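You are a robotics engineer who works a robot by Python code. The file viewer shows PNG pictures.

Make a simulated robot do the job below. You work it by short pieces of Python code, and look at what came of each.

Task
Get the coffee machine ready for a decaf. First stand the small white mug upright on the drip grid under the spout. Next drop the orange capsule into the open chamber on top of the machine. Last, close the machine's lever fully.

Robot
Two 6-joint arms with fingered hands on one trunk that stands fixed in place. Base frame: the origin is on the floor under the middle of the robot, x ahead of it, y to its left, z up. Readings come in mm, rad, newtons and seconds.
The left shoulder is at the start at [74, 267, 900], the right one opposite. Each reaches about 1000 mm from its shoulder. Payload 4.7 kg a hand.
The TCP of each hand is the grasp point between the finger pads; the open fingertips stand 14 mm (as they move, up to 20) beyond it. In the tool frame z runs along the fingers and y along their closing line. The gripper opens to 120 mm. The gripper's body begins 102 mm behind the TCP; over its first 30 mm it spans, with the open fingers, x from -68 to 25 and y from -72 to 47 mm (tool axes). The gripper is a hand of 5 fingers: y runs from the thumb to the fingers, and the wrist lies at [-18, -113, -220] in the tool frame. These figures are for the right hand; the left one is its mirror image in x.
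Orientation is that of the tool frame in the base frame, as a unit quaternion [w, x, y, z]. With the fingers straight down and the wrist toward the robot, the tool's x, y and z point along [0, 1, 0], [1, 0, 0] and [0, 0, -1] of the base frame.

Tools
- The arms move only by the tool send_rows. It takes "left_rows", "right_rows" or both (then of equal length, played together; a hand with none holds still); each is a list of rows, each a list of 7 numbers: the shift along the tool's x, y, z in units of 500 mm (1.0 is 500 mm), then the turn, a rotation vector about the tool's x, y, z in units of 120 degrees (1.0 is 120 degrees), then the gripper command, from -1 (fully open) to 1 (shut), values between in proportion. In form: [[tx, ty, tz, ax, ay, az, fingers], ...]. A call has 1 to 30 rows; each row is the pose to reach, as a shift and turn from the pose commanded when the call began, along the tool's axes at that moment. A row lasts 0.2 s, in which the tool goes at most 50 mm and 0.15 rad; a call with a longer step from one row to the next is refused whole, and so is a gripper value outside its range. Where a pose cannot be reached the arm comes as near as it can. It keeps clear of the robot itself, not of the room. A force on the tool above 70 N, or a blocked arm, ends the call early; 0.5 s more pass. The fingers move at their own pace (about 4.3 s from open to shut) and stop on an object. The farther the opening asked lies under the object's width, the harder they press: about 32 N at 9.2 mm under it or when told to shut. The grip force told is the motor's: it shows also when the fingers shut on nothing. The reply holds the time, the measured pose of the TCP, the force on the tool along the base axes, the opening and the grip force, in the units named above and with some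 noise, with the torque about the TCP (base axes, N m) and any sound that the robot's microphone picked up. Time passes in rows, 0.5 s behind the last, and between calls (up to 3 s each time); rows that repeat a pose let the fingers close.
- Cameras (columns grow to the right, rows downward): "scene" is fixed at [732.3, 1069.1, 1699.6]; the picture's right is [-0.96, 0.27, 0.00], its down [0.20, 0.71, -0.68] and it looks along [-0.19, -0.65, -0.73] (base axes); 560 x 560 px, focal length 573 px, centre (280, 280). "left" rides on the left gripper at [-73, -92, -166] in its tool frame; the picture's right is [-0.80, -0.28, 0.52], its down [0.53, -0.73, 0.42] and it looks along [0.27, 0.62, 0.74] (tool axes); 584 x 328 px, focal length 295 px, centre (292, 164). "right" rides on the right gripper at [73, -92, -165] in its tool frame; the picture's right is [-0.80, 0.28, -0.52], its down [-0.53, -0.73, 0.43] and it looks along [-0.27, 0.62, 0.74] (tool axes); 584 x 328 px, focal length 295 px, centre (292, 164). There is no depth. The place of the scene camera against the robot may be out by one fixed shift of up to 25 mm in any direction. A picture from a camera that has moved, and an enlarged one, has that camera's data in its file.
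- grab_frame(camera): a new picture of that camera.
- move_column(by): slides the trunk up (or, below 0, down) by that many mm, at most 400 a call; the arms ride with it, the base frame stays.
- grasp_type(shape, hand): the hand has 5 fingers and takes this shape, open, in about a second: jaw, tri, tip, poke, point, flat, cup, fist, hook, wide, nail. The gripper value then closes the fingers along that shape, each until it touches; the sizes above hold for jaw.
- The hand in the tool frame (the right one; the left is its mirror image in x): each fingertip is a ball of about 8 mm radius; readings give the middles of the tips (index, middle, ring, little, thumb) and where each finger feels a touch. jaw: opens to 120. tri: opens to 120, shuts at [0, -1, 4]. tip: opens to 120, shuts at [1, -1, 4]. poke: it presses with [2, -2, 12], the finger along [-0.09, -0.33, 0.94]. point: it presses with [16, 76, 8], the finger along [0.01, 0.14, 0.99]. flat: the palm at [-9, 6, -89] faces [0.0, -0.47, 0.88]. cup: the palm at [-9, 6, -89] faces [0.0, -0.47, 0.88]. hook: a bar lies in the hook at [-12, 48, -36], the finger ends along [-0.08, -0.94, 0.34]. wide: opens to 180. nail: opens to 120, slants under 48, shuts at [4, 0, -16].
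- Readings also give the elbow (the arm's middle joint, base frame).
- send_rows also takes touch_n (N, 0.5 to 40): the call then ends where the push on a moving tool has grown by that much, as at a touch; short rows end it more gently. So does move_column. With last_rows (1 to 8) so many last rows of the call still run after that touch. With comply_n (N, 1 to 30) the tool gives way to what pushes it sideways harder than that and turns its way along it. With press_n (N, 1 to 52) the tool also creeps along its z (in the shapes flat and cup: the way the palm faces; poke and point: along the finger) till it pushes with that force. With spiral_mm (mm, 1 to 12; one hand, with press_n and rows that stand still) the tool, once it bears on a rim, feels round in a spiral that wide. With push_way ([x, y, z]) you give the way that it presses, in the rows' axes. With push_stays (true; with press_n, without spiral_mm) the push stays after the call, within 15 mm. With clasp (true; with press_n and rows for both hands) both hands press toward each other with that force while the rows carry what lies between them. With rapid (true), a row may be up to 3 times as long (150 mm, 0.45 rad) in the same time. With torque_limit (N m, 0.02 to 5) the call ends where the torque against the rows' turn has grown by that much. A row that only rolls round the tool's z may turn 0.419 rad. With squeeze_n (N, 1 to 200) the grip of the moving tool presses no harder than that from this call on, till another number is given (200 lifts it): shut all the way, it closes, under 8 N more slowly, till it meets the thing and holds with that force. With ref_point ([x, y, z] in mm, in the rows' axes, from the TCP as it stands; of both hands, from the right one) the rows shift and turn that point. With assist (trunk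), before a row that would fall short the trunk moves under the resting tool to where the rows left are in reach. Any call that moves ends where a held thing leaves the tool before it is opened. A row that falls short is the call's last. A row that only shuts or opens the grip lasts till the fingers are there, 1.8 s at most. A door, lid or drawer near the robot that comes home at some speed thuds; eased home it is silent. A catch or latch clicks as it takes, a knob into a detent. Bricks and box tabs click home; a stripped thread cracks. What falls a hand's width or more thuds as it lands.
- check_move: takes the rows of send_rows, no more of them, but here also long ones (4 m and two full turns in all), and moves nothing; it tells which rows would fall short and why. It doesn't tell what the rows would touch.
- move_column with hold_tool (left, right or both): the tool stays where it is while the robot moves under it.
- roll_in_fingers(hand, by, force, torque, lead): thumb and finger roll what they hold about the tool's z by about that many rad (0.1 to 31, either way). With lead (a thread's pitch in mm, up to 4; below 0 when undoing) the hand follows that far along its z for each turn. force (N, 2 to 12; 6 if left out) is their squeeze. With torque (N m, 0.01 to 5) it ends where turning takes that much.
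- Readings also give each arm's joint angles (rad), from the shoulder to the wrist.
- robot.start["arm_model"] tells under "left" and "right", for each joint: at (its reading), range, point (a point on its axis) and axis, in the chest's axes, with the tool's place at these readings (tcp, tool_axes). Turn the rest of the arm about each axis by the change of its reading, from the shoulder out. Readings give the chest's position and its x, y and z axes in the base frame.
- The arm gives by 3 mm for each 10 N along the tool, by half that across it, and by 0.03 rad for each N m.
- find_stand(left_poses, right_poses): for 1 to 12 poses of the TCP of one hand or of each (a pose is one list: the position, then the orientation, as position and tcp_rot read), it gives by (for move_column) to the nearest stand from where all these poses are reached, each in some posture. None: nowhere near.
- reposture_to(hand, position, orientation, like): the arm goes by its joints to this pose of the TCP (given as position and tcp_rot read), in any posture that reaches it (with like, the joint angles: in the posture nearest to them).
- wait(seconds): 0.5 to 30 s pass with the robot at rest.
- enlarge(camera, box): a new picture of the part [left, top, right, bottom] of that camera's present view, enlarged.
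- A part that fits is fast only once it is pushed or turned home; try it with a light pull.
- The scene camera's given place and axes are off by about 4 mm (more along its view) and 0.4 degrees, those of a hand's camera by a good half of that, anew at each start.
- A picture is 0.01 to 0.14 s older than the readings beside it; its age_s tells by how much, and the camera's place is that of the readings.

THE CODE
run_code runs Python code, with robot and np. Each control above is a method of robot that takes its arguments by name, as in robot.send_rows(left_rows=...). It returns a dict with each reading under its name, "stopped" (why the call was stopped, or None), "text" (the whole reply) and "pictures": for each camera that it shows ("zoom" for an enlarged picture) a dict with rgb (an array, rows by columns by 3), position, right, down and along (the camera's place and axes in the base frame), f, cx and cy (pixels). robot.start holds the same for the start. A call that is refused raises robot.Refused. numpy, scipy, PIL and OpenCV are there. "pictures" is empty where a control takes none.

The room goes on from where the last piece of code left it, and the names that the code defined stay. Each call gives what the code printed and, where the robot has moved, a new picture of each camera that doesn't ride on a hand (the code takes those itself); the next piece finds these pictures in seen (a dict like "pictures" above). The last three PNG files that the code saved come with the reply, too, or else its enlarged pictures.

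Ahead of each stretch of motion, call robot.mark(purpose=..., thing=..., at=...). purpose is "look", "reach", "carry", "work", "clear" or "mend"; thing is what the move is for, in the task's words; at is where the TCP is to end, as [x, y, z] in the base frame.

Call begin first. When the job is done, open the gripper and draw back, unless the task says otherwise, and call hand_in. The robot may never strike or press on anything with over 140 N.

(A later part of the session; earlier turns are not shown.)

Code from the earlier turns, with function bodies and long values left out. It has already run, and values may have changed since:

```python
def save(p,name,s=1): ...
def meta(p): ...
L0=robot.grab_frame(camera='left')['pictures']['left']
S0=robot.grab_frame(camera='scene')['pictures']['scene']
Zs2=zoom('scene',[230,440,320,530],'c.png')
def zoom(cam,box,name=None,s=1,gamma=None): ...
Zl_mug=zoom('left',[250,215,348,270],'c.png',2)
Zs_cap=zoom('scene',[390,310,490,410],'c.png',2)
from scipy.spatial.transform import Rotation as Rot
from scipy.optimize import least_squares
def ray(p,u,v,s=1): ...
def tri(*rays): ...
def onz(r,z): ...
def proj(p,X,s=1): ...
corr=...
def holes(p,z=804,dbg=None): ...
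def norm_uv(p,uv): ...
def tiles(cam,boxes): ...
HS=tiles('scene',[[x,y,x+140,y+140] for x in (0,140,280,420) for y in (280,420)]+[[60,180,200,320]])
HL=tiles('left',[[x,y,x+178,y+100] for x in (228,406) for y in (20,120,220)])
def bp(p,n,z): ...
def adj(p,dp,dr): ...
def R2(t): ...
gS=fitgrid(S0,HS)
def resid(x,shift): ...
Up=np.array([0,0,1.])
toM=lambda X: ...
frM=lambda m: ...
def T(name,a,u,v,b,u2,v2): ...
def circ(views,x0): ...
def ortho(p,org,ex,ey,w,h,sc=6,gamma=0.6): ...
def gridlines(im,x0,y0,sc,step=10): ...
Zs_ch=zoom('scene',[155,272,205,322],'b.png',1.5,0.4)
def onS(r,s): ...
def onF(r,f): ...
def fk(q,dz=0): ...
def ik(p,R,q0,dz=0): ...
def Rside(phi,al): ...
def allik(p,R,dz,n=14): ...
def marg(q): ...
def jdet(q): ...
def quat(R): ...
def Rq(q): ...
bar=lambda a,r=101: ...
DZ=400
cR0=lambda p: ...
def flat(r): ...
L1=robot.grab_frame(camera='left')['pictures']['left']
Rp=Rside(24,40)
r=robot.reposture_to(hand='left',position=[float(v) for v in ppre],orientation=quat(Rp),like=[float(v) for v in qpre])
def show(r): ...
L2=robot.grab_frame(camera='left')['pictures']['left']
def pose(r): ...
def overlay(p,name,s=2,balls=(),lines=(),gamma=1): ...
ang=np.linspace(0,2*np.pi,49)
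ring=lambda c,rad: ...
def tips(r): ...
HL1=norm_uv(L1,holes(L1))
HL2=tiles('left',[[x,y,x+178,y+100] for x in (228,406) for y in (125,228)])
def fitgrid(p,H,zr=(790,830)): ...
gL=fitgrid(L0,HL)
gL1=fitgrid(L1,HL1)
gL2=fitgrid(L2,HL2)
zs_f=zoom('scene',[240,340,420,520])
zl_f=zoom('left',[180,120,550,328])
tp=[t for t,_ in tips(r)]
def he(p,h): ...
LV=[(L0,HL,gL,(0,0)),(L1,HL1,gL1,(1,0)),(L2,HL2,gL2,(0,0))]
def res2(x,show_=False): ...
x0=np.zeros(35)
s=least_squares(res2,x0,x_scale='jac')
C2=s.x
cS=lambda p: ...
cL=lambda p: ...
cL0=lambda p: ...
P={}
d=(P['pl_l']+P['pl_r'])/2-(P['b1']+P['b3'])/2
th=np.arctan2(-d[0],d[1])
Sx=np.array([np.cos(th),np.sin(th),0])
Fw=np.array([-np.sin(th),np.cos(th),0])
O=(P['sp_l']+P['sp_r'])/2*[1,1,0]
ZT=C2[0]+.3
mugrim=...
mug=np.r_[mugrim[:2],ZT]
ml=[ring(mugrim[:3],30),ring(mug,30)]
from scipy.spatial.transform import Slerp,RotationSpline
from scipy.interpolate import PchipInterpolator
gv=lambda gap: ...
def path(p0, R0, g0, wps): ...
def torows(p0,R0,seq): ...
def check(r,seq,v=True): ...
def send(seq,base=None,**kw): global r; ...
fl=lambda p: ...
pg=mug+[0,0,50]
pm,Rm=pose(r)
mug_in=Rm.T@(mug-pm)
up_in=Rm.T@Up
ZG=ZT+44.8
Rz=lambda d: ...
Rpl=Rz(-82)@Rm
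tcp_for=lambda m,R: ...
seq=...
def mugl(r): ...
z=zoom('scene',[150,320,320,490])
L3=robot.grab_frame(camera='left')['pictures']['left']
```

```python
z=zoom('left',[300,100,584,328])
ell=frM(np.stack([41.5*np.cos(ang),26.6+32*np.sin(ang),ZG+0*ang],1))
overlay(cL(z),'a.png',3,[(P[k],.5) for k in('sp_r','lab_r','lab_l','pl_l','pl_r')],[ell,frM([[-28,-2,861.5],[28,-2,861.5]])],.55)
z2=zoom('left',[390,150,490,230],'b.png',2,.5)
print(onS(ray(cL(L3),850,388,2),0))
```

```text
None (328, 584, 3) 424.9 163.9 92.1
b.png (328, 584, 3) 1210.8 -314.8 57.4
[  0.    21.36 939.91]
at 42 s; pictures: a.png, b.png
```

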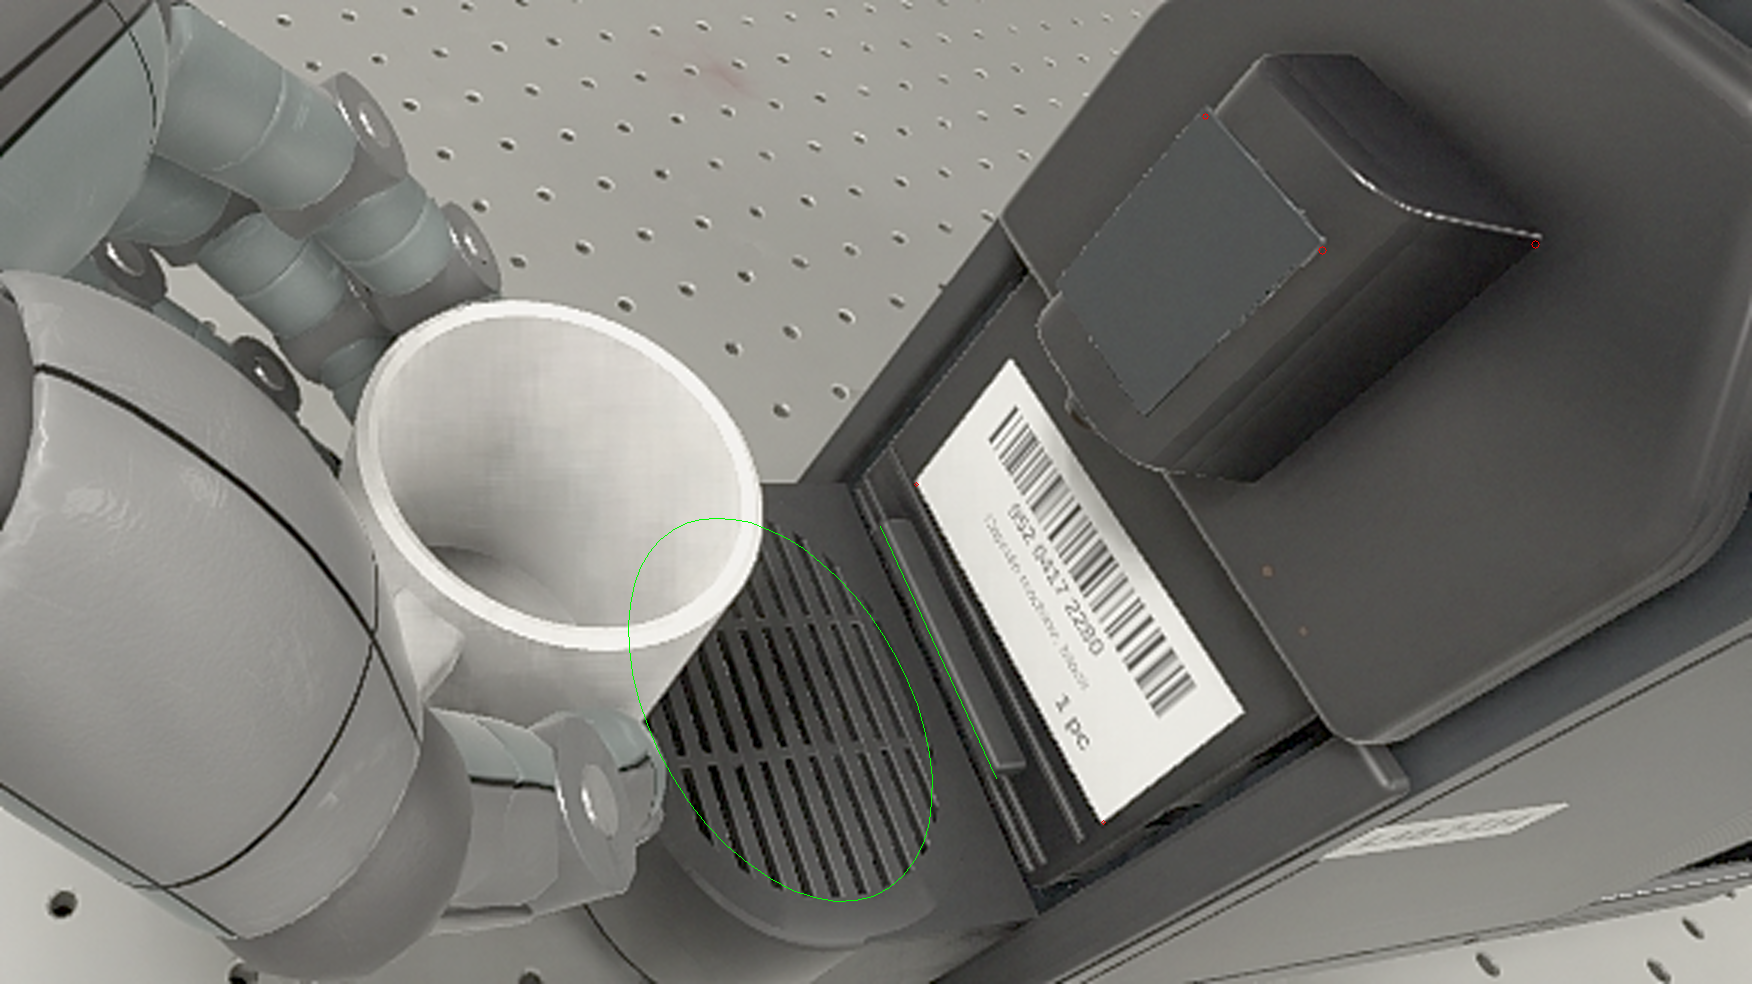

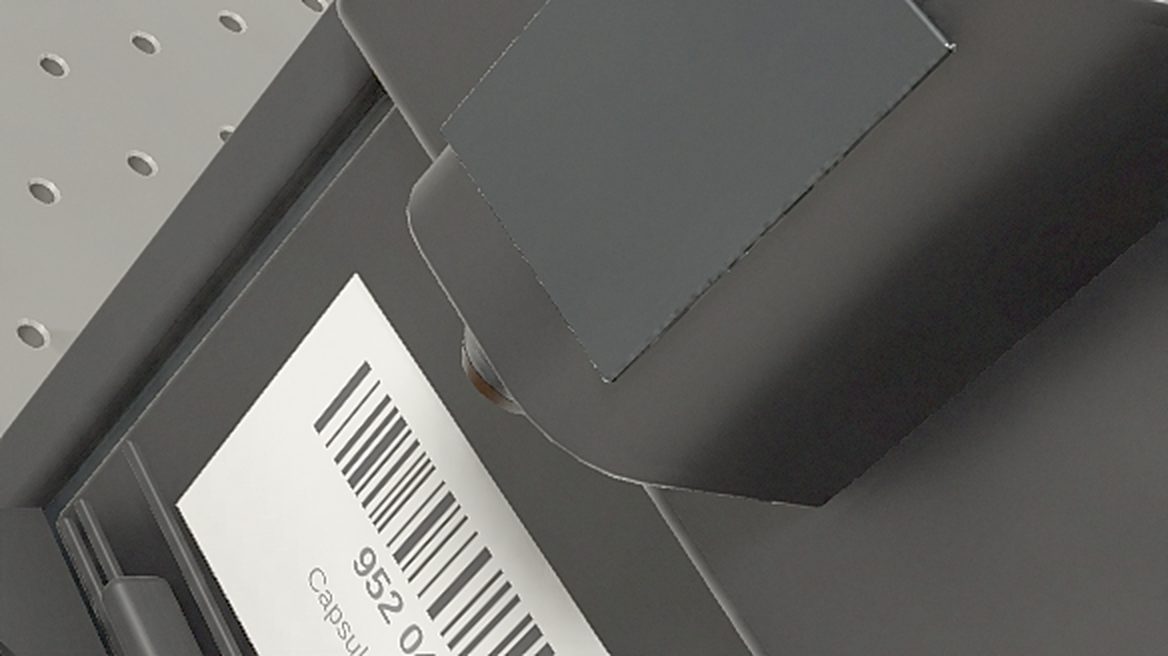

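```python
seq=path(*pose(r),40,[(9,tcp_for(frM([0,30,ZG+5]),Rpl),Rpl,40)])
check(r,seq)
robot.mark(purpose='carry',thing='small white mug',at=fl(tcp_for(frM([0,30,ZG]),Rpl)))
send(seq);mugl(r)
if r['stopped'] is None and np.linalg.norm(r['left_force'][:2])<3:
    p,R=pose(r);pt=tcp_for(frM([0,30,ZG-3]),Rpl)
    seq=[(np.r_[p[:2]+(pt-p)[:2]*min(1,k/3),p[2]+(pt-p)[2]*k/8],R,40) for k in range(1,9)]
    send(seq,touch_n=2)
z=zoom('scene',[150,310,280,440]);overlay(cS(z),'a.png',2,tips(r),mugl(r),.7)
L3=robot.grab_frame(camera='left')['pictures']['left'];overlay(cL(L3),'b.png',2,tips(r),mugl(r),.7)
```

```text
2 [646. 570. 902.] M [ -1.  86. 902.] [ 0.07  0.94  0.    1.45  1.41 -0.61  0.55] det 0.26 el [ 131.  611. 1050.] wrM [-130.  255. 1030.]
5 [661. 539. 900.] M [ -1.  51. 900.] [ 0.1   0.88  0.    1.5   1.25 -0.64  0.66] det 0.28 el [ 143.  596. 1032.] wrM [-131.  219. 1029.]
8 [669. 522. 899.] M [ -1.  32. 899.] [ 0.12  0.85  0.    1.52  1.18 -0.66  0.72] det 0.29 el [ 151.  587. 1023.] wrM [-131.  200. 1028.]
n 9 step 12.0 0.001 jstep 0.05 margin 1.0 err 0.0
stopped None
time_s: 44.1
left_position: [669.4, 521.8, 899.1]
left_tcp_rot: [0.37, 0.437, 0.795, -0.2]
left_force: [-0.6, 0.0, -0.6]
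left_moment: [0.01, 0.01, 0.02]
left_finger_gap: 52.8
left_grip_force: 16.4
left_shape: jaw
left_fingertips: [[-6.7, 35.9, 5.1], [12.1, 35.8, 4.3], [31.4, 30.2, 0.1], [50.0, 32.9, -15.2], [0.0, -35.7, 3.4]]
left_touch: [[-6.8, 30.0, 5.9], [12.7, 29.9, 4.7], -, -, [-0.9, -27.8, 4.5]]
left_joint angles: [0.113, 0.855, 0.0, 1.532, 1.161, -0.651, 0.733]
left_elbow: [143.2, 587.1, 1025.2]
right_force: [-0.5, 0.0, 1.0]
left joints allow a turn about the tool's z of: [0.175, -2.618]
trunk travel left (down, up): [-776.0, 164.0]
chest position: [5.0, 4.3, 1299.3]
mug base M [  0.31  29.84 849.68] up [-0. -0.  1.]
stopped stopped in row 8 (left hand): the force on the tool changed by as much as was asked; the commanded pose now lies on the row's line, as far along as the tool got
time_s: 46.2
left_position: [669.2, 523.6, 894.0]
left_tcp_rot: [0.37, 0.437, 0.795, -0.2]
left_force: [1.0, -0.4, 0.4]
left_moment: [-0.01, 0.06, 0.01]
left_finger_gap: 52.8
left_grip_force: 16.1
left_shape: jaw
left_fingertips: [[-6.7, 35.9, 5.1], [12.1, 35.8, 4.3], [31.4, 30.2, 0.1], [50.0, 32.9, -15.2], [0.0, -35.7, 3.4]]
left_touch: [[-7.2, 30.4, 5.1], [12.5, 29.8, 6.3], -, -, [0.2, -29.1, 4.5]]
left_joint angles: [0.112, 0.848, 0.0, 1.524, 1.166, -0.648, 0.719]
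left_elbow: [144.3, 586.7, 1022.4]
right_force: [-0.3, 0.3, 0.1]
left joints allow a turn about the tool's z of: [0.175, -2.618]
trunk travel left (down, up): [-776.0, 164.0]
chest position: [4.9, 4.2, 1299.2]
stopped in row 8 (left hand): the force on the tool changed by as much as was asked; the commanded pose now lies on the row's line, as far along as the tool got
None (560, 560, 3) 2469.5 560.0 -129.2
mug base M [  0.94  31.53 844.58] up [-0. -0.  1.]
mug base M [  0.94  31.53 844.58] up [-0. -0.  1.]
at 46 s; pictures: scene, a.png, b.png
```

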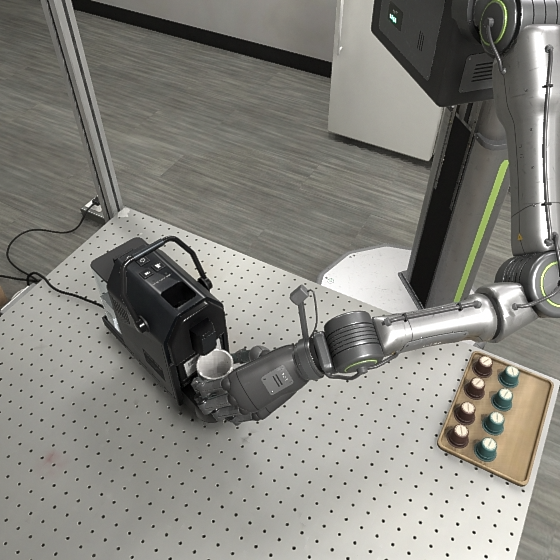

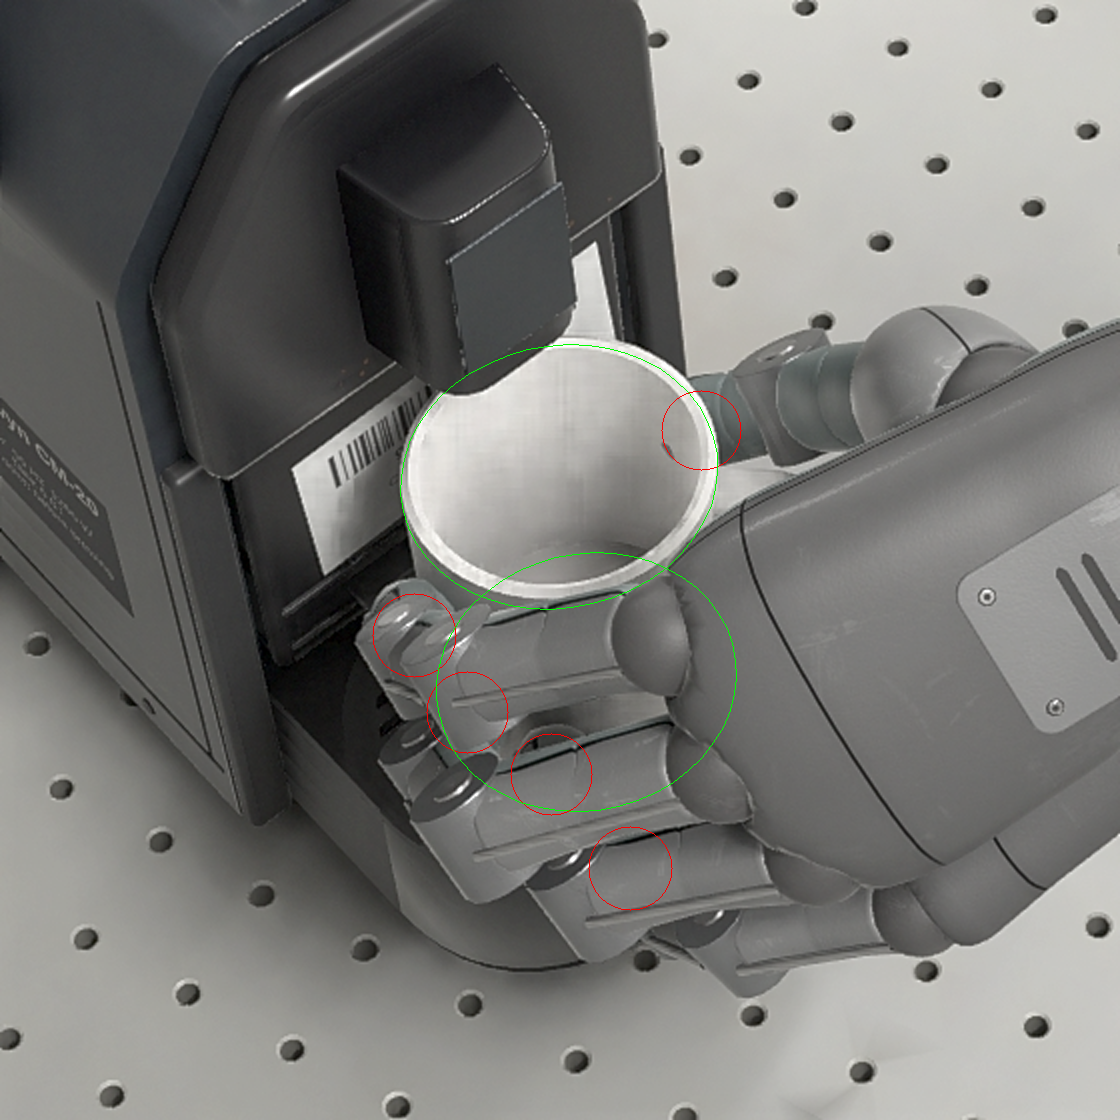

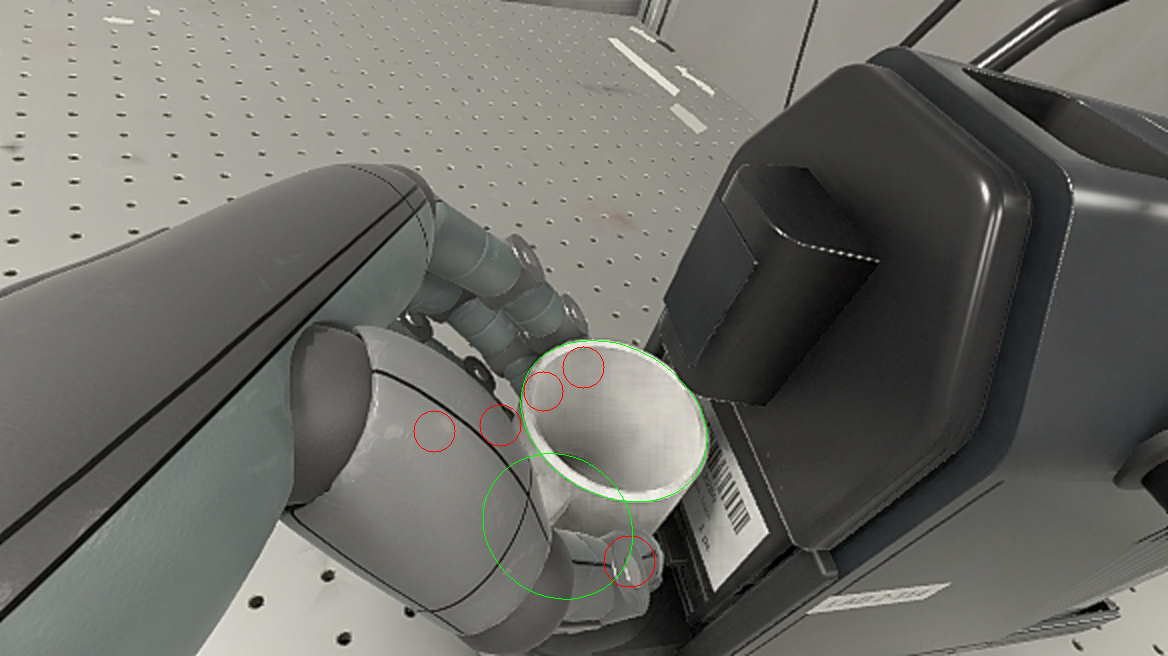

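```python
pts=np.array([onz(ray(cS(Zs_cap),u,v,2),ZT+1)[:2] for u,v in [(151,315),(365,345),(270,413),(182,378),(335,395),(175,263)]])
s=least_squares(lambda x:np.linalg.norm(pts-x[:2],axis=1)-x[2],[*pts.mean(0),18]);print('cap',s.x);capxy=s.x[:2]
print('captop',tri(ray(cS(Zs_cap),286,229,2),(np.r_[capxy,0],Up)))
for u,v in[(357,255),(352,315),(208,225),(183,290)]: print(tri(ray(cS(Zs_cap),u,v,2),(np.r_[capxy,0],Up)))
cap=np.r_[capxy,ZT]
p,R=pose(r);Rc=Rside(-105,90)
rel=[(p,R,g) for g in (60,78,96)]
pb=p-100*R[:,2]
Rmid=Slerp([0,1],Rot.from_matrix([R,Rc]))(.6).as_matrix()
seq=rel+path(p,R,96,[(6,pb,R,96),(8,np.array([440,560,975.]),Rmid,72),(10,cap+[0,0,85]-3*Rc[:,0],Rc,56)])
check(r,seq)
print(robot.check_move(left_rows=torows(p,R,seq))['text'])
```

```text
cap [280.51 489.83  18.46]
captop (array([280.49, 489.84, 828.69]), [0.0, 0.0])
(array([275.61, 493.73, 827.65]), [6.3, 6.3])
(array([274.8 , 494.41, 811.81]), [7.3, 7.3])
(array([285.59, 486.06, 824.05]), [6.3, 6.3])
(array([286.06, 485.72, 805.1 ]), [6.9, 6.9])
2 [669. 524. 894.] M [ -0.  34. 894.] [ 0.12  0.84  0.    1.5   1.18 -0.65  0.7 ] det 0.29 el [ 150.  585. 1021.] wrM [-132.  201. 1022.]
5 [656. 556. 924.] M [  3.  68. 924.] [ 0.09  0.95  0.    1.51  1.3  -0.64  0.68] det 0.26 el [ 138.  613. 1053.] wrM [-129.  236. 1052.]
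8 [628. 588. 959.] M [ -8. 110. 959.] [ 0.02  1.09  0.    1.55  1.45 -0.59  0.66] det 0.22 el [ 109.  645. 1100.] wrM [-140.  277. 1087.]
11 [570. 582. 968.] M [-63. 131. 968.] [-0.14  1.23  0.    1.69  1.52 -0.53  0.58] det 0.15 el [  66.  670. 1153.] wrM [-180.  296. 1113.]
14 [487. 570. 974.] M [-142.  157.  974.] [-0.4   1.49  0.    1.89  1.6  -0.37  0.4 ] det 0.06 el [  31.  692. 1264.] wrM [-237.  306. 1149.]
17 [420. 554. 972.] M [-209.  174.  972.] [-0.85  1.92  0.    2.03  1.8   0.12  0.2 ] det 0.0 el [  93.  675. 1422.] wrM [-288.  303. 1164.]
20 [356. 528. 943.] M [-278.  179.  943.] [-0.97  1.92  0.    2.19  2.45  0.26 -0.7 ] det 0.0 el [  89.  676. 1419.] wrM [-351.  286. 1143.]
23 [302. 500. 904.] M [-339.  178.  904.] [-1.    1.76  0.    2.32  2.86  0.33 -1.41] det -0.01 el [  31.  685. 1384.] wrM [-413.  281. 1126.]
26 [280. 487. 885.] M [-364.  177.  885.] [-1.04  1.69  0.    2.35  2.86  0.34 -1.55] det -0.02 el [   1.  685. 1368.] wrM [-440.  287. 1116.]
n 27 step 28.5 0.119 jstep 0.49 margin 0.0 err 21.3
left hand would fall short: row 18, 19, 20, 21, 22, 23, 24, 25, 26, 27 (row 18: the arm can't take that pose from this posture; short by 10.0 mm and 0.035 rad; another posture of the arm reaches the last pose; with assist the robot looks for a place from which the rows are in reach)
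left fingertips at the last pose, as now bent (base frame): [[312.0, 470.0, 880.0], [317.0, 489.0, 880.0], [317.0, 509.0, 885.0], [324.0, 526.0, 900.0], [245.0, 495.0, 882.0]]
at 46 s; pictures: scene
```

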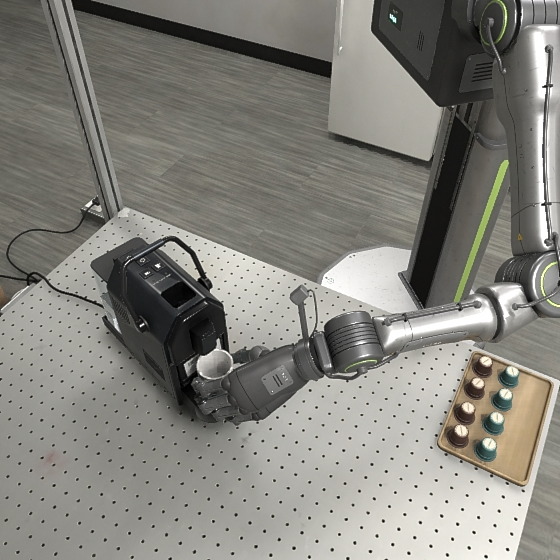

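```python
for phi in(-75,-90,-105,-120,-135,-150,-165):
    o=''
    for h in (26,62):
        q,e=ik(cap+[0,0,h],Rside(phi,90),[-.6,1.1,0,2.2,1,-.7,0],DZ);o+=f' {q} e{e:.0f} det{jdet(q):.2f} m{marg(q):.2f}'
    print(phi,o)
qb,_=ik(pb,R,r['left_joint angles'],DZ)
for phi in(-90,-140):
    qc,_=ik(cap+[0,0,62],Rside(phi,90),[-.6,1.1,0,2.2,1,-.7,0],DZ)
    for t in np.linspace(0,1,7):
        q=qb+(qc-qb)*t;a,b,J=fk(q,DZ);print(phi,a.round(),b[:,2],b[:,1],round(jdet(q),2))
```

```text
-75  [-0.69  0.94  0.    2.39  0.27 -0.99  0.87] e0 det0.14 m0.13 [-0.71  1.09  0.    2.47  0.27 -1.02  1.03] e0 det0.10 m0.05
-90  [-0.72  1.05  0.    2.33  0.43 -0.77  0.64] e0 det0.12 m0.19 [-0.77  1.22  0.    2.4   0.37 -0.75  0.86] e0 det0.08 m0.11
-105  [-0.73  1.14  0.    2.26  0.71 -0.6   0.28] e0 det0.10 m0.26 [-0.79  1.32  0.    2.32  0.58 -0.53  0.54] e0 det0.06 m0.19
-120  [-0.7   1.19  0.    2.18  1.1  -0.55 -0.24] e0 det0.10 m0.33 [-0.78  1.37  0.    2.25  1.02 -0.42 -0.03] e0 det0.05 m0.26
-135  [-0.65  1.21  0.    2.11  1.46 -0.63 -0.73] e0 det0.12 m0.40 [-0.73  1.39  0.    2.18  1.51 -0.49 -0.67] e0 det0.07 m0.34
-150  [-0.58  1.21  0.    2.05  1.64 -0.81 -1.08] e0 det0.16 m0.46 [-0.64  1.36  0.    2.11  1.75 -0.69 -1.06] e0 det0.10 m0.40
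-165  [-0.48  1.17  0.    2.    1.71 -1.04 -1.32] e0 det0.21 m0.52 [-0.53  1.31  0.    2.06  1.81 -0.94 -1.3 ] e0 det0.15 m0.46
-90 [628. 588. 959.] [ 0.41 -0.64 -0.65] [0.84 0.54 0.01] 0.22
-90 [567. 574. 915.] [ 0.3  -0.55 -0.78] [0.88 0.47 0.02] 0.2
-90 [504. 561. 881.] [ 0.2  -0.44 -0.88] [0.92 0.38 0.02] 0.18
-90 [443. 548. 859.] [ 0.11 -0.32 -0.94] [0.96 0.29 0.01] 0.16
-90 [383. 532. 849.] [ 0.05 -0.2  -0.98] [0.98 0.2  0.01] 0.13
-90 [329. 513. 850.] [ 0.01 -0.09 -1.  ] [1.  0.1 0. ] 0.11
-90 [281. 490. 862.] [-0.  0. -1.] [1. 0. 0.] 0.08
-140 [628. 588. 959.] [ 0.41 -0.64 -0.65] [0.84 0.54 0.01] 0.22
-140 [571. 577. 931.] [ 0.29 -0.55 -0.78] [0.93 0.36 0.09] 0.19
-140 [513. 564. 907.] [ 0.18 -0.43 -0.88] [0.98 0.14 0.13] 0.17
-140 [454. 550. 887.] [ 0.09 -0.3  -0.95] [ 0.99 -0.11  0.13] 0.14
-140 [396. 533. 873.] [ 0.03 -0.18 -0.98] [ 0.93 -0.35  0.09] 0.12
-140 [338. 513. 864.] [ 0.   -0.07 -1.  ] [ 0.82 -0.58  0.04] 0.1
-140 [281. 490. 862.] [ 0.  0. -1.] [ 0.64 -0.77  0.  ] 0.08
at 46 s; pictures: none, as the robot has not moved
```

```python
p,R=pose(r);Rc=Rside(-93,90)
Rmid=Slerp([0,1],Rot.from_matrix([R,Rc]))(.6).as_matrix()
pb=p-95*R[:,2]
seq=rel+path(p,R,96,[(6,pb,R,96),(8,np.array([440,550,908.]),Rmid,72),(9,cap+[0,0,62]-3*Rc[:,0],Rc,56)])
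check(r,seq)
t=robot.check_move(left_rows=torows(p,R,seq))['text'];print(t)
if 'fall short' not in t:
    robot.mark(purpose='reach',thing='orange capsule',at=fl(seq[-1][0]))
    send(seq)
    cl=[ring(cap+[0,0,1],18.5),ring(cap+[0,0,28.7],10.5)]
    z=zoom('scene',[360,270,470,380]);overlay(cS(z),'a.png',2,tips(r),cl)
    L3=robot.grab_frame(camera='left')['pictures']['left'];overlay(cL(L3),'b.png',2,tips(r),cl)
    z=zoom('scene',[150,310,280,440]);overlay(cS(z),'c.png',2,[],[ring(frM([0,30,ZG]),30),ring(frM([0,30,ZG+72]),30)],.7)
```

```text
2 [669. 524. 894.] M [ -0.  34. 894.] [ 0.12  0.84  0.    1.5   1.18 -0.65  0.7 ] det 0.29 el [ 150.  585. 1021.] wrM [-132.  201. 1022.]
5 [657. 554. 925.] M [  3.  67. 925.] [ 0.09  0.95  0.    1.52  1.29 -0.64  0.69] det 0.26 el [ 138.  612. 1053.] wrM [-129.  234. 1053.]
8 [630. 585. 955.] M [ -8. 106. 955.] [ 0.02  1.07  0.    1.55  1.44 -0.59  0.67] det 0.22 el [ 111.  642. 1095.] wrM [-139.  273. 1084.]
11 [572. 577. 944.] M [-62. 126. 944.] [-0.12  1.16  0.    1.69  1.41 -0.55  0.64] det 0.17 el [  67.  660. 1127.] wrM [-183.  286. 1090.]
14 [489. 561. 922.] M [-144.  149.  922.] [-0.33  1.28  0.    1.89  1.23 -0.51  0.65] det 0.12 el [  18.  676. 1181.] wrM [-248.  288. 1100.]
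17 [418. 544. 902.] M [-215.  165.  902.] [-0.51  1.36  0.    2.06  0.93 -0.48  0.78] det 0.08 el [ -13.  681. 1223.] wrM [-310.  281. 1100.]
20 [348. 517. 882.] M [-290.  173.  882.] [-0.67  1.36  0.    2.24  0.59 -0.55  0.92] det 0.07 el [ -46.  676. 1237.] wrM [-381.  267. 1093.]
23 [293. 493. 866.] M [-349.  176.  866.] [-0.75  1.27  0.    2.36  0.43 -0.68  0.84] det 0.08 el [ -86.  660. 1217.] wrM [-439.  253. 1085.]
25 [280. 487. 862.] M [-364.  177.  862.] [-0.77  1.23  0.    2.39  0.4  -0.72  0.8 ] det 0.08 el [ -99.  653. 1208.] wrM [-453.  249. 1082.]
n 26 step 29.9 0.106 jstep 0.12 margin 0.12 err 0.0
every row is in reach
left fingertips at the last pose, as now bent (base frame): [[316.0, 477.0, 857.0], [317.0, 497.0, 857.0], [312.0, 516.0, 862.0], [315.0, 534.0, 877.0], [245.0, 488.0, 859.0]]
stopped None
time_s: 53.3
left_position: [280.4, 486.4, 862.5]
left_tcp_rot: [0.001, 0.724, 0.69, -0.003]
left_force: [0.3, 0.1, -0.2]
left_moment: [0.01, 0.03, -0.04]
left_finger_gap: 55.5
left_grip_force: 0.2
left_shape: jaw
left_fingertips: [[-6.7, 35.9, 5.1], [12.9, 37.8, 4.3], [33.3, 37.5, -0.4], [51.1, 39.8, -14.9], [0.5, -37.3, 3.9]]
left_joint angles: [-0.771, 1.229, 0.0, 2.403, 0.396, -0.728, 0.81]
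left_elbow: [-101.6, 652.0, 1206.9]
right_force: [0.9, -0.9, 0.6]
left joints allow a turn about the tool's z of: [0.349, -0.349]
trunk travel left (down, up): [-776.0, 164.0]
chest position: [2.5, 3.4, 1297.7]
None (560, 560, 3) 2918.5 -407.3 50.9
None (560, 560, 3) 2469.5 560.0 -129.2
at 53 s; pictures: scene, a.png, b.png, c.png
```

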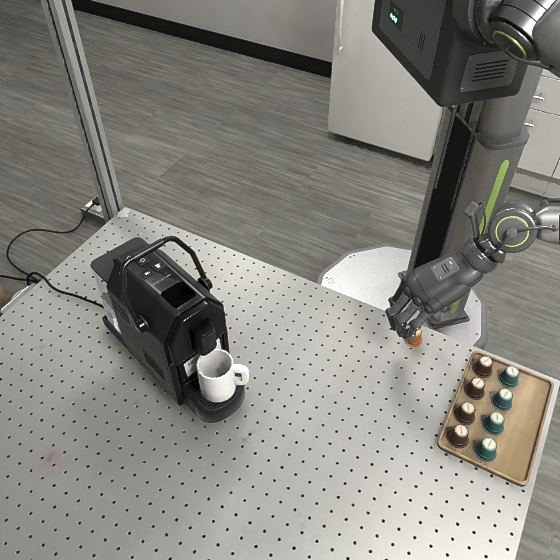

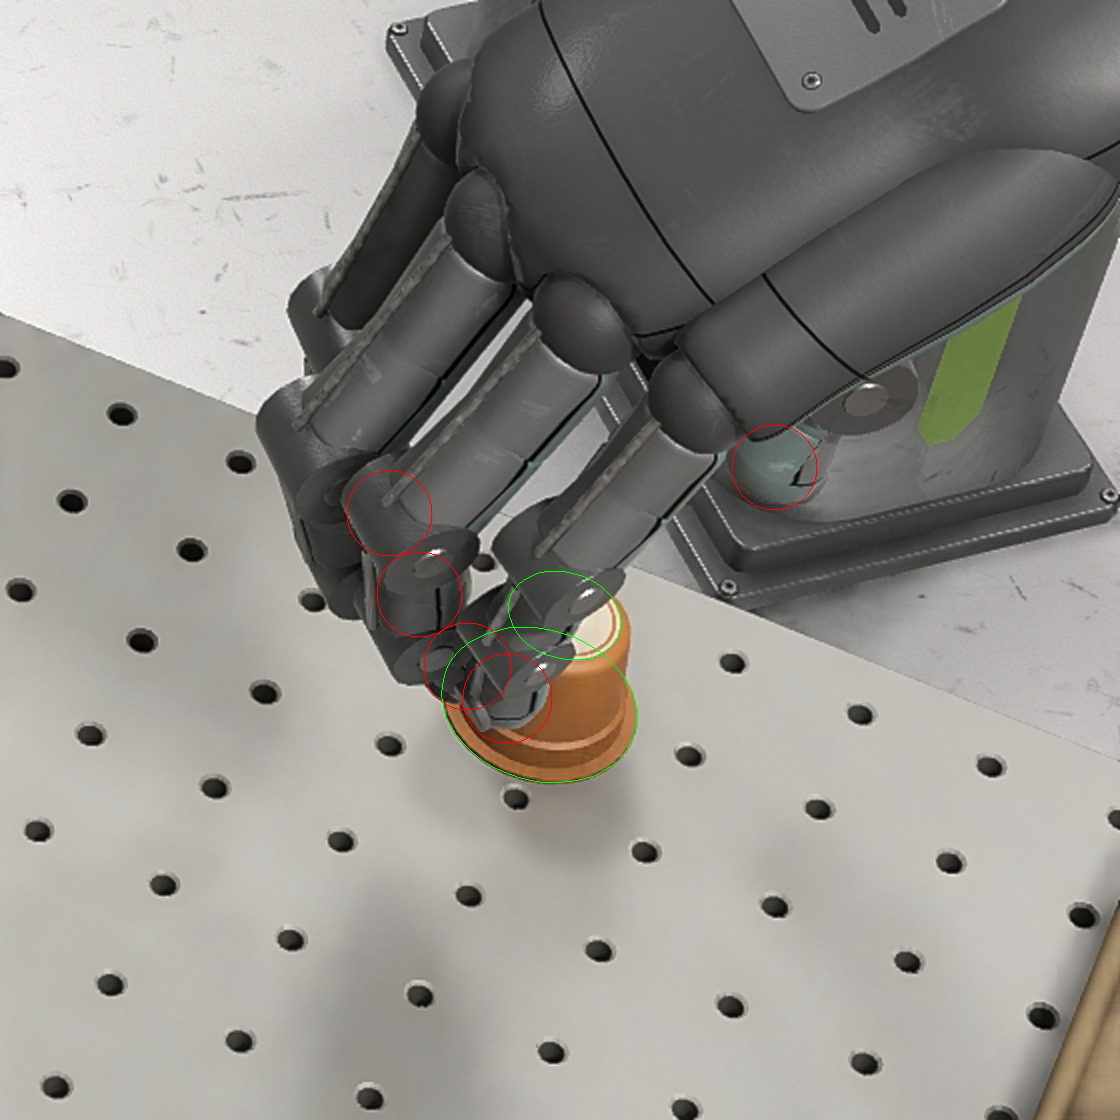

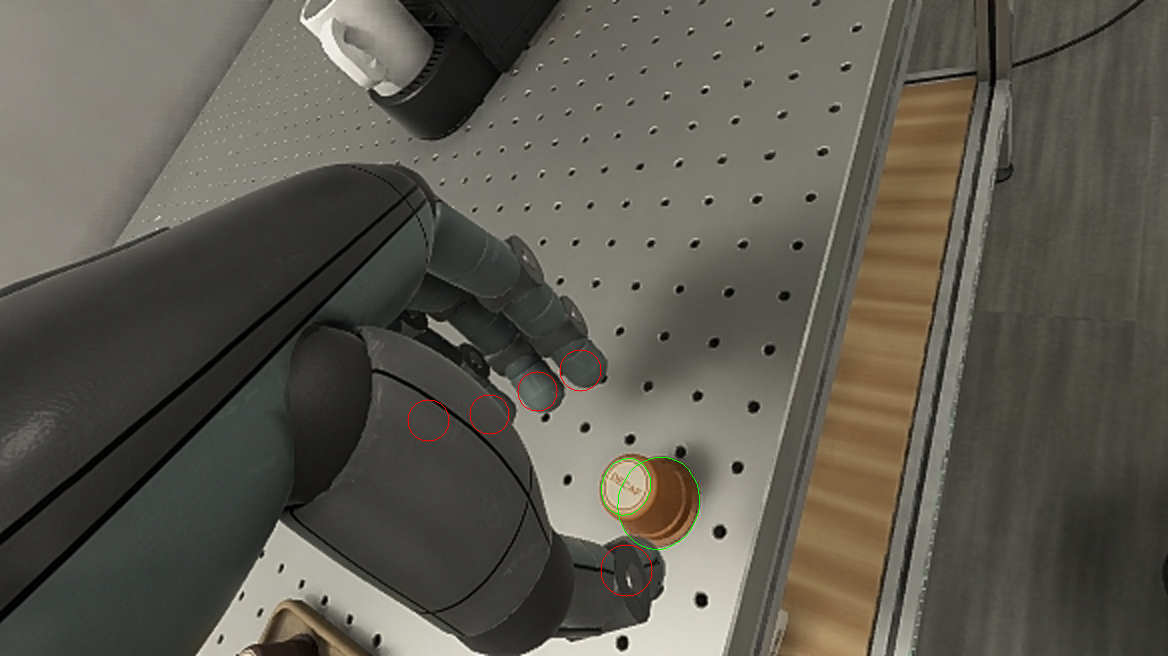

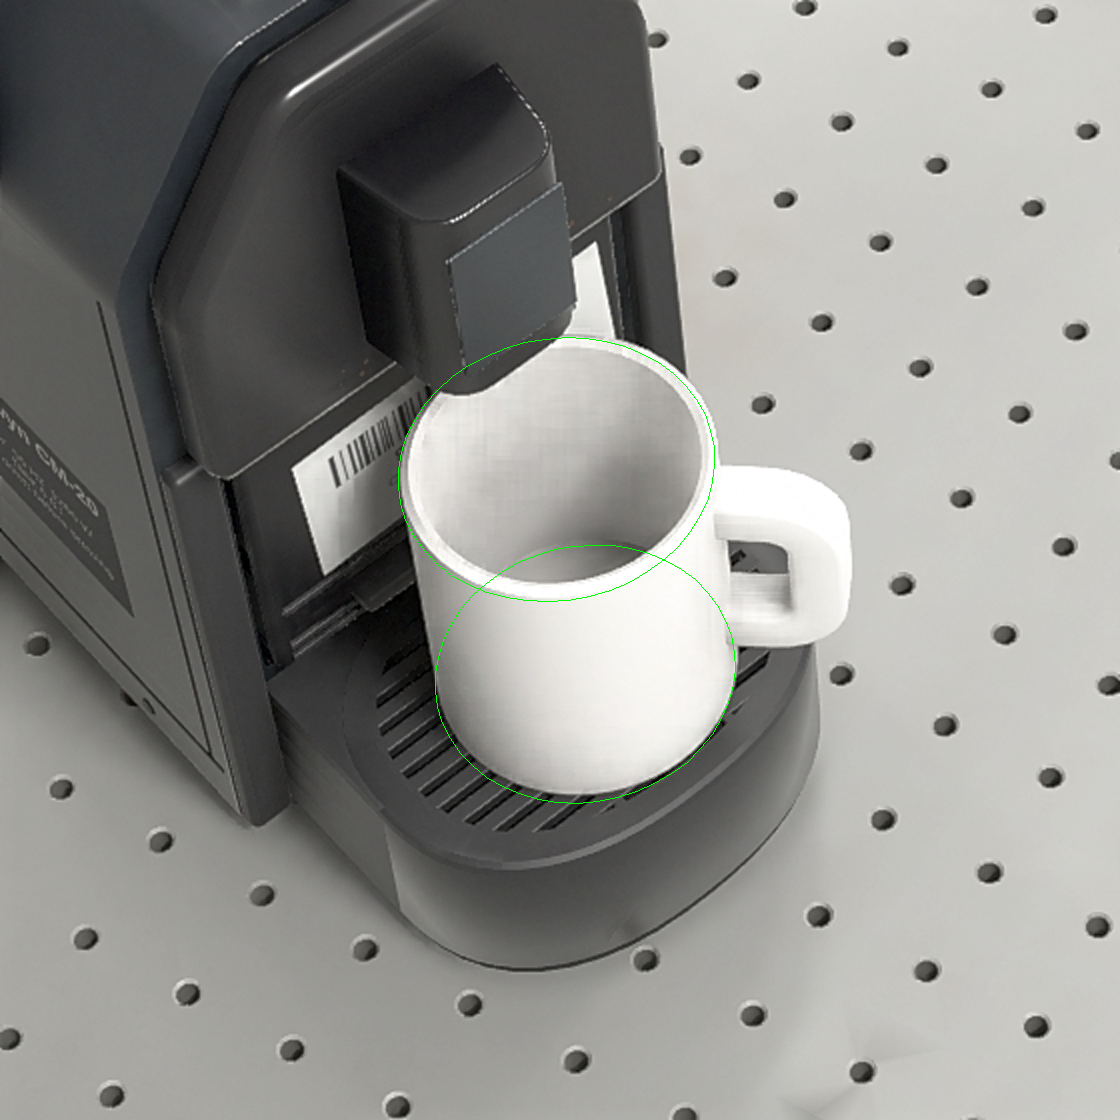

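```python
pg=cap+[0,0,23.5]-2.3*Rc[:,0]-1.0*Rc[:,1]
seq=path(*pose(r),56,[(5,pg,Rc,42)])+[(pg,Rc,g) for g in (32,22,10,10)]
robot.mark(purpose='reach',thing='orange capsule',at=fl(pg))
send(seq,squeeze_n=8)
z=zoom('scene',[370,290,460,380]);overlay(cS(z),'a.png',2,tips(r),cl)
z=zoom('left',[210,150,388,250]);overlay(cL(z),'b.png',2,tips(r),cl)
```

```text
stopped None
time_s: 57.1
left_position: [278.3, 487.0, 823.3]
left_tcp_rot: [0.0, 0.727, 0.687, -0.001]
left_force: [-0.4, 0.6, 0.5]
left_mean force: [0.02, -0.18, 0.25]
left_moment: [0.0, -0.05, 0.03]
left_finger_gap: 18.6
left_grip_force: 6.3
left_shape: jaw
left_fingertips: [[-7.9, 15.4, 5.2], [13.9, 20.9, 4.9], [33.2, 13.5, 1.3], [50.1, 16.4, -14.0], [0.6, -16.9, 3.0]]
left_touch: [[-2.8, 11.2, 5.8], [11.1, 13.2, 5.8], -, -, [1.8, -10.0, 3.8]]
left_joint angles: [-0.724, 1.058, 0.0, 2.325, 0.471, -0.745, 0.571]
left_elbow: [-128.2, 621.2, 1149.2]
right_force: [0.6, 0.7, 0.5]
right_mean force: [-0.09, 0.09, 0.08]
left joints allow a turn about the tool's z of: [2.269, -1.396]
trunk travel left (down, up): [-776.0, 164.0]
chest position: [2.5, 3.2, 1297.7]
None (560, 560, 3) 3567.1 -560.0 -62.2
None (328, 584, 3) 968.7 269.0 45.9
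at 57 s; pictures: scene, a.png, b.png
```

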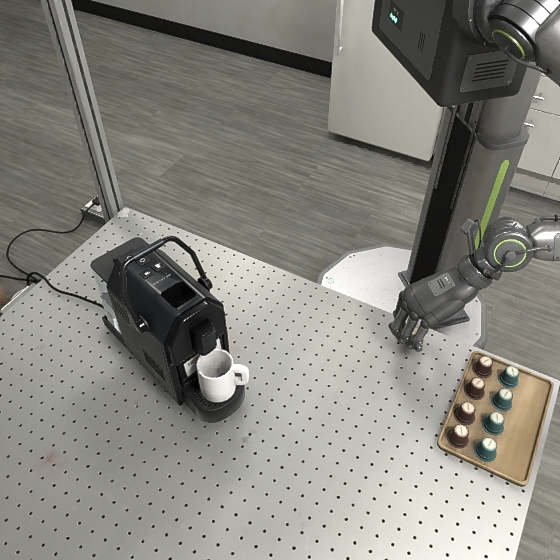

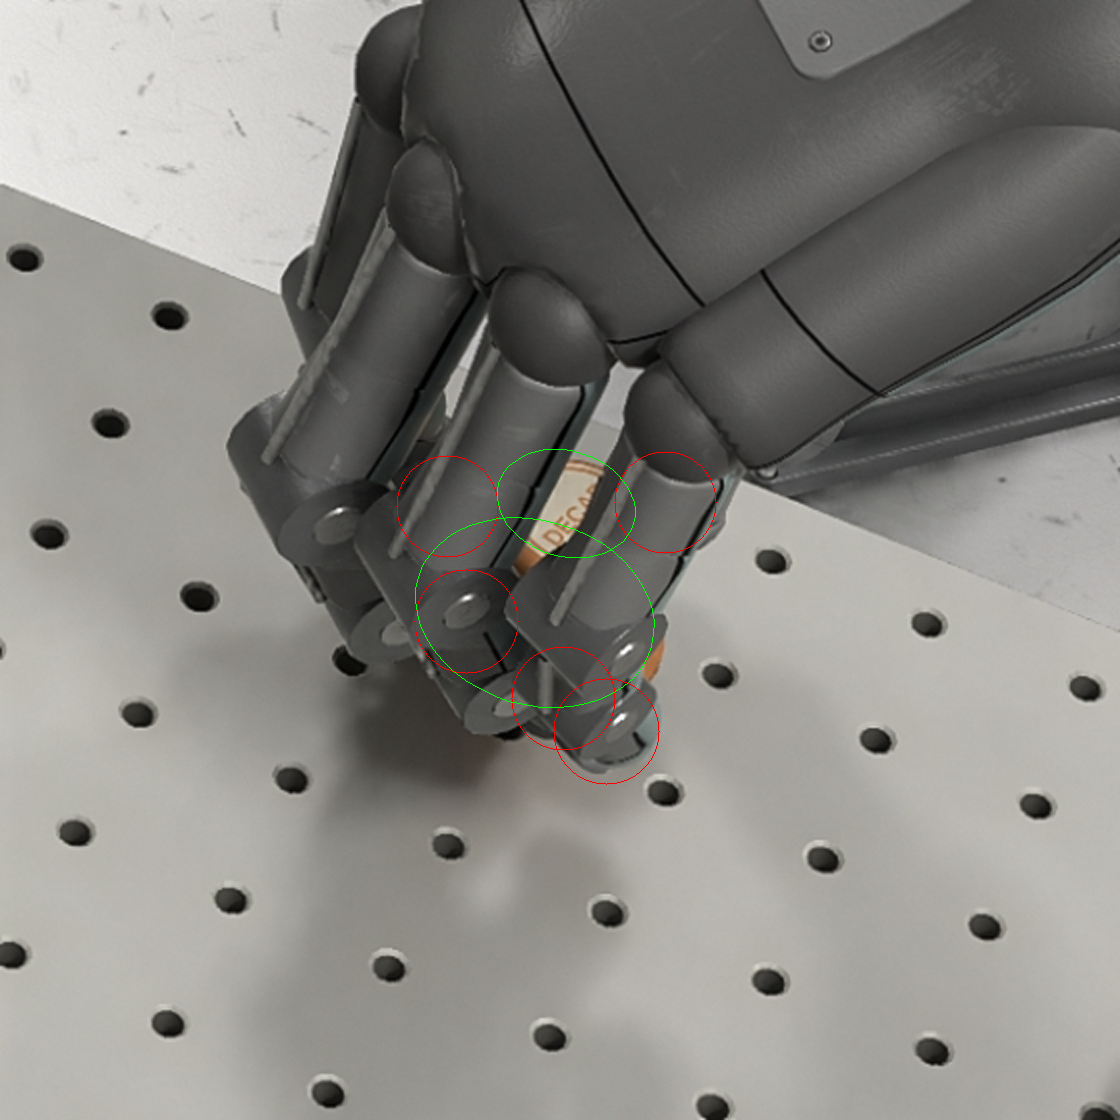

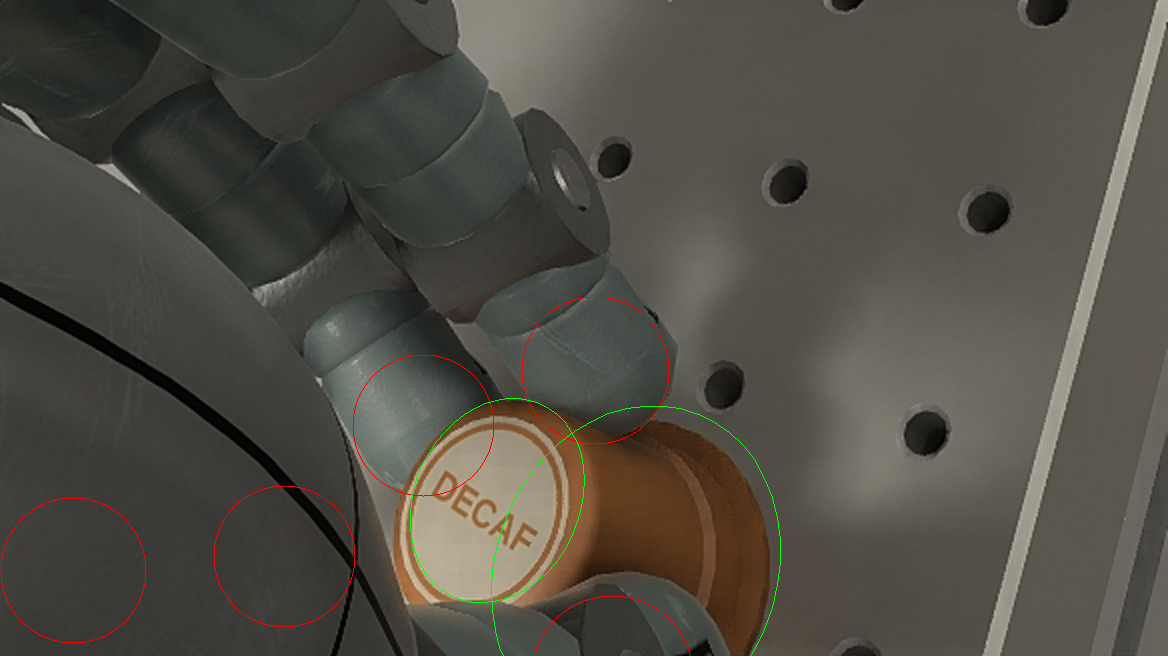

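```python
ZM=P['water'][2]-0.5
e=[toM(onz(ray(cS(Zs_ch),u,v,1.5),ZM))[:2] for u,v in [(250,252),(580,262),(540,500),(200,497)]];print(ZM,e)
chm=np.array([(e[1][0]+e[3][0])/2,(e[0][1]+e[2][1])/2]);print(chm)
p,R=pose(r);cap_in=np.array([4.3,1.3,23.3]);Rd=Rside(-75,90)
capto=lambda z:frM([*chm,z])-Rd@cap_in
seq=path(p,R,10,[(4,p+[8,2,36],R,10),(8,np.array([470,505,985.]),Rside(-88,90),10),(7,frM([-90,0,1078]),Rside(-80,90),10),(7,capto(ZM+12),Rd,10)])
check(r,seq)
t=robot.check_move(left_rows=torows(p,R,seq))['text'];print(t)
sq=lambda z:frM([[chm[0]+a,chm[1]+b,z] for a,b in[(-21.5,-21.5),(21.5,-21.5),(21.5,21.5),(-21.5,21.5),(-21.5,-21.5)]])
def capl(r):
    p,R=pose(r);b=p+R@cap_in;print('cap base M',toM(b));return [ring(b+[0,0,1],18.5),ring(b-28.7*R[:,2],9),sq(ZM)]
if 'fall short' not in t:
    robot.mark(purpose='carry',thing='orange capsule',at=fl(capto(ZM-6)))
    send(seq)
    zs=zoom('scene',[135,245,225,335]);overlay(cS(zs),'a.png',2,tips(r),capl(r),.6)
    zl=zoom('left',[230,170,408,270]);overlay(cL(zl),'b.png',2,[],capl(r),.6)
```

```text
1026.3088807089896 [array([  0.64, -68.07]), array([-21.31, -45.95]), array([ -0.84, -24.85]), array([ 21.81, -46.4 ])]
[  0.25 -46.46]
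2 [283. 488. 847.] M [-361.  177.  847.] [-0.74  1.16  0.    2.36  0.45 -0.73  0.69] det 0.09 el [-107.  642. 1182.] wrM [-450.  249. 1068.]
5 [311. 492. 886.] M [-334.  168.  886.] [-0.71  1.34  0.    2.39  0.45 -0.73  0.89] det 0.07 el [ -60.  672. 1234.] wrM [-424.  240. 1106.]
8 [390. 500. 936.] M [-260.  140.  936.] [-0.46  1.43  0.    2.35  0.68 -0.86  0.88] det 0.07 el [   9.  688. 1244.] wrM [-352.  208. 1157.]
11 [470. 505. 985.] M [-187.  107.  985.] [-0.13  1.34  0.    2.25  0.89 -1.12  0.75] det 0.12 el [  73.  684. 1199.] wrM [-282.  171. 1205.]
14 [ 531.  485. 1036.] M [-141.   62. 1036.] [ 0.18  1.18  0.    2.19  0.92 -1.45  0.71] det 0.18 el [ 157.  659. 1146.] wrM [-240.  120. 1256.]
17 [ 588.  457. 1075.] M [-103.   11. 1075.] [ 0.44  0.98  0.    2.12  0.82 -1.74  0.67] det 0.24 el [ 252.  608. 1106.] wrM [-206.   63. 1295.]
20 [ 642.  450. 1075.] M [ -58.  -19. 1075.] [ 0.56  0.84  0.    1.97  0.67 -1.81  0.58] det 0.32 el [ 305.  561. 1084.] wrM [-163.   28. 1295.]
23 [ 693.  448. 1065.] M [ -14.  -44. 1065.] [ 0.64  0.73  0.    1.81  0.54 -1.79  0.5 ] det 0.4 el [ 342.  522. 1075.] wrM [-120.   -2. 1285.]
25 [ 706.  448. 1062.] M [  -2.  -50. 1062.] [ 0.66  0.7   0.    1.76  0.5  -1.77  0.48] det 0.42 el [ 351.  512. 1074.] wrM [-109.  -10. 1282.]
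n 26 step 34.0 0.022 jstep 0.12 margin 0.12 err 0.0
every row is in reach
left fingertips at the last pose, as now bent (base frame): [[723.0, 443.0, 1058.0], [722.0, 465.0, 1058.0], [710.0, 482.0, 1062.0], [708.0, 499.0, 1077.0], [689.0, 442.0, 1060.0]]
stopped None
time_s: 62.8
left_position: [706.0, 448.4, 1062.1]
left_tcp_rot: [0.001, 0.61, 0.792, 0.004]
left_force: [-0.1, 0.1, -0.1]
left_moment: [0.01, -0.01, 0.01]
left_finger_gap: 16.3
left_grip_force: 5.6
left_shape: jaw
left_fingertips: [[-7.4, 15.6, 4.6], [13.7, 19.2, 6.3], [32.3, 12.4, -0.1], [50.3, 15.2, -13.8], [-0.2, -17.3, 3.8]]
left_touch: [[-3.3, 9.8, 5.2], [10.3, 13.5, 6.7], -, -, [1.9, -10.0, 5.1]]
left_joint angles: [0.651, 0.709, 0.0, 1.789, 0.503, -1.778, 0.489]
left_elbow: [346.8, 514.6, 1073.9]
right_force: [-0.1, 0.1, -0.1]
left joints allow a turn about the tool's z of: [1.745, -0.524]
trunk travel left (down, up): [-776.0, 164.0]
chest position: [6.0, 1.8, 1298.5]
None (560, 560, 3) 3567.1 902.2 217.8
cap base M [   0.8   -45.8  1038.82]
None (328, 584, 3) 968.7 203.4 -19.7
cap base M [   0.8   -45.8  1038.82]
at 63 s; pictures: scene, a.png, b.png
```

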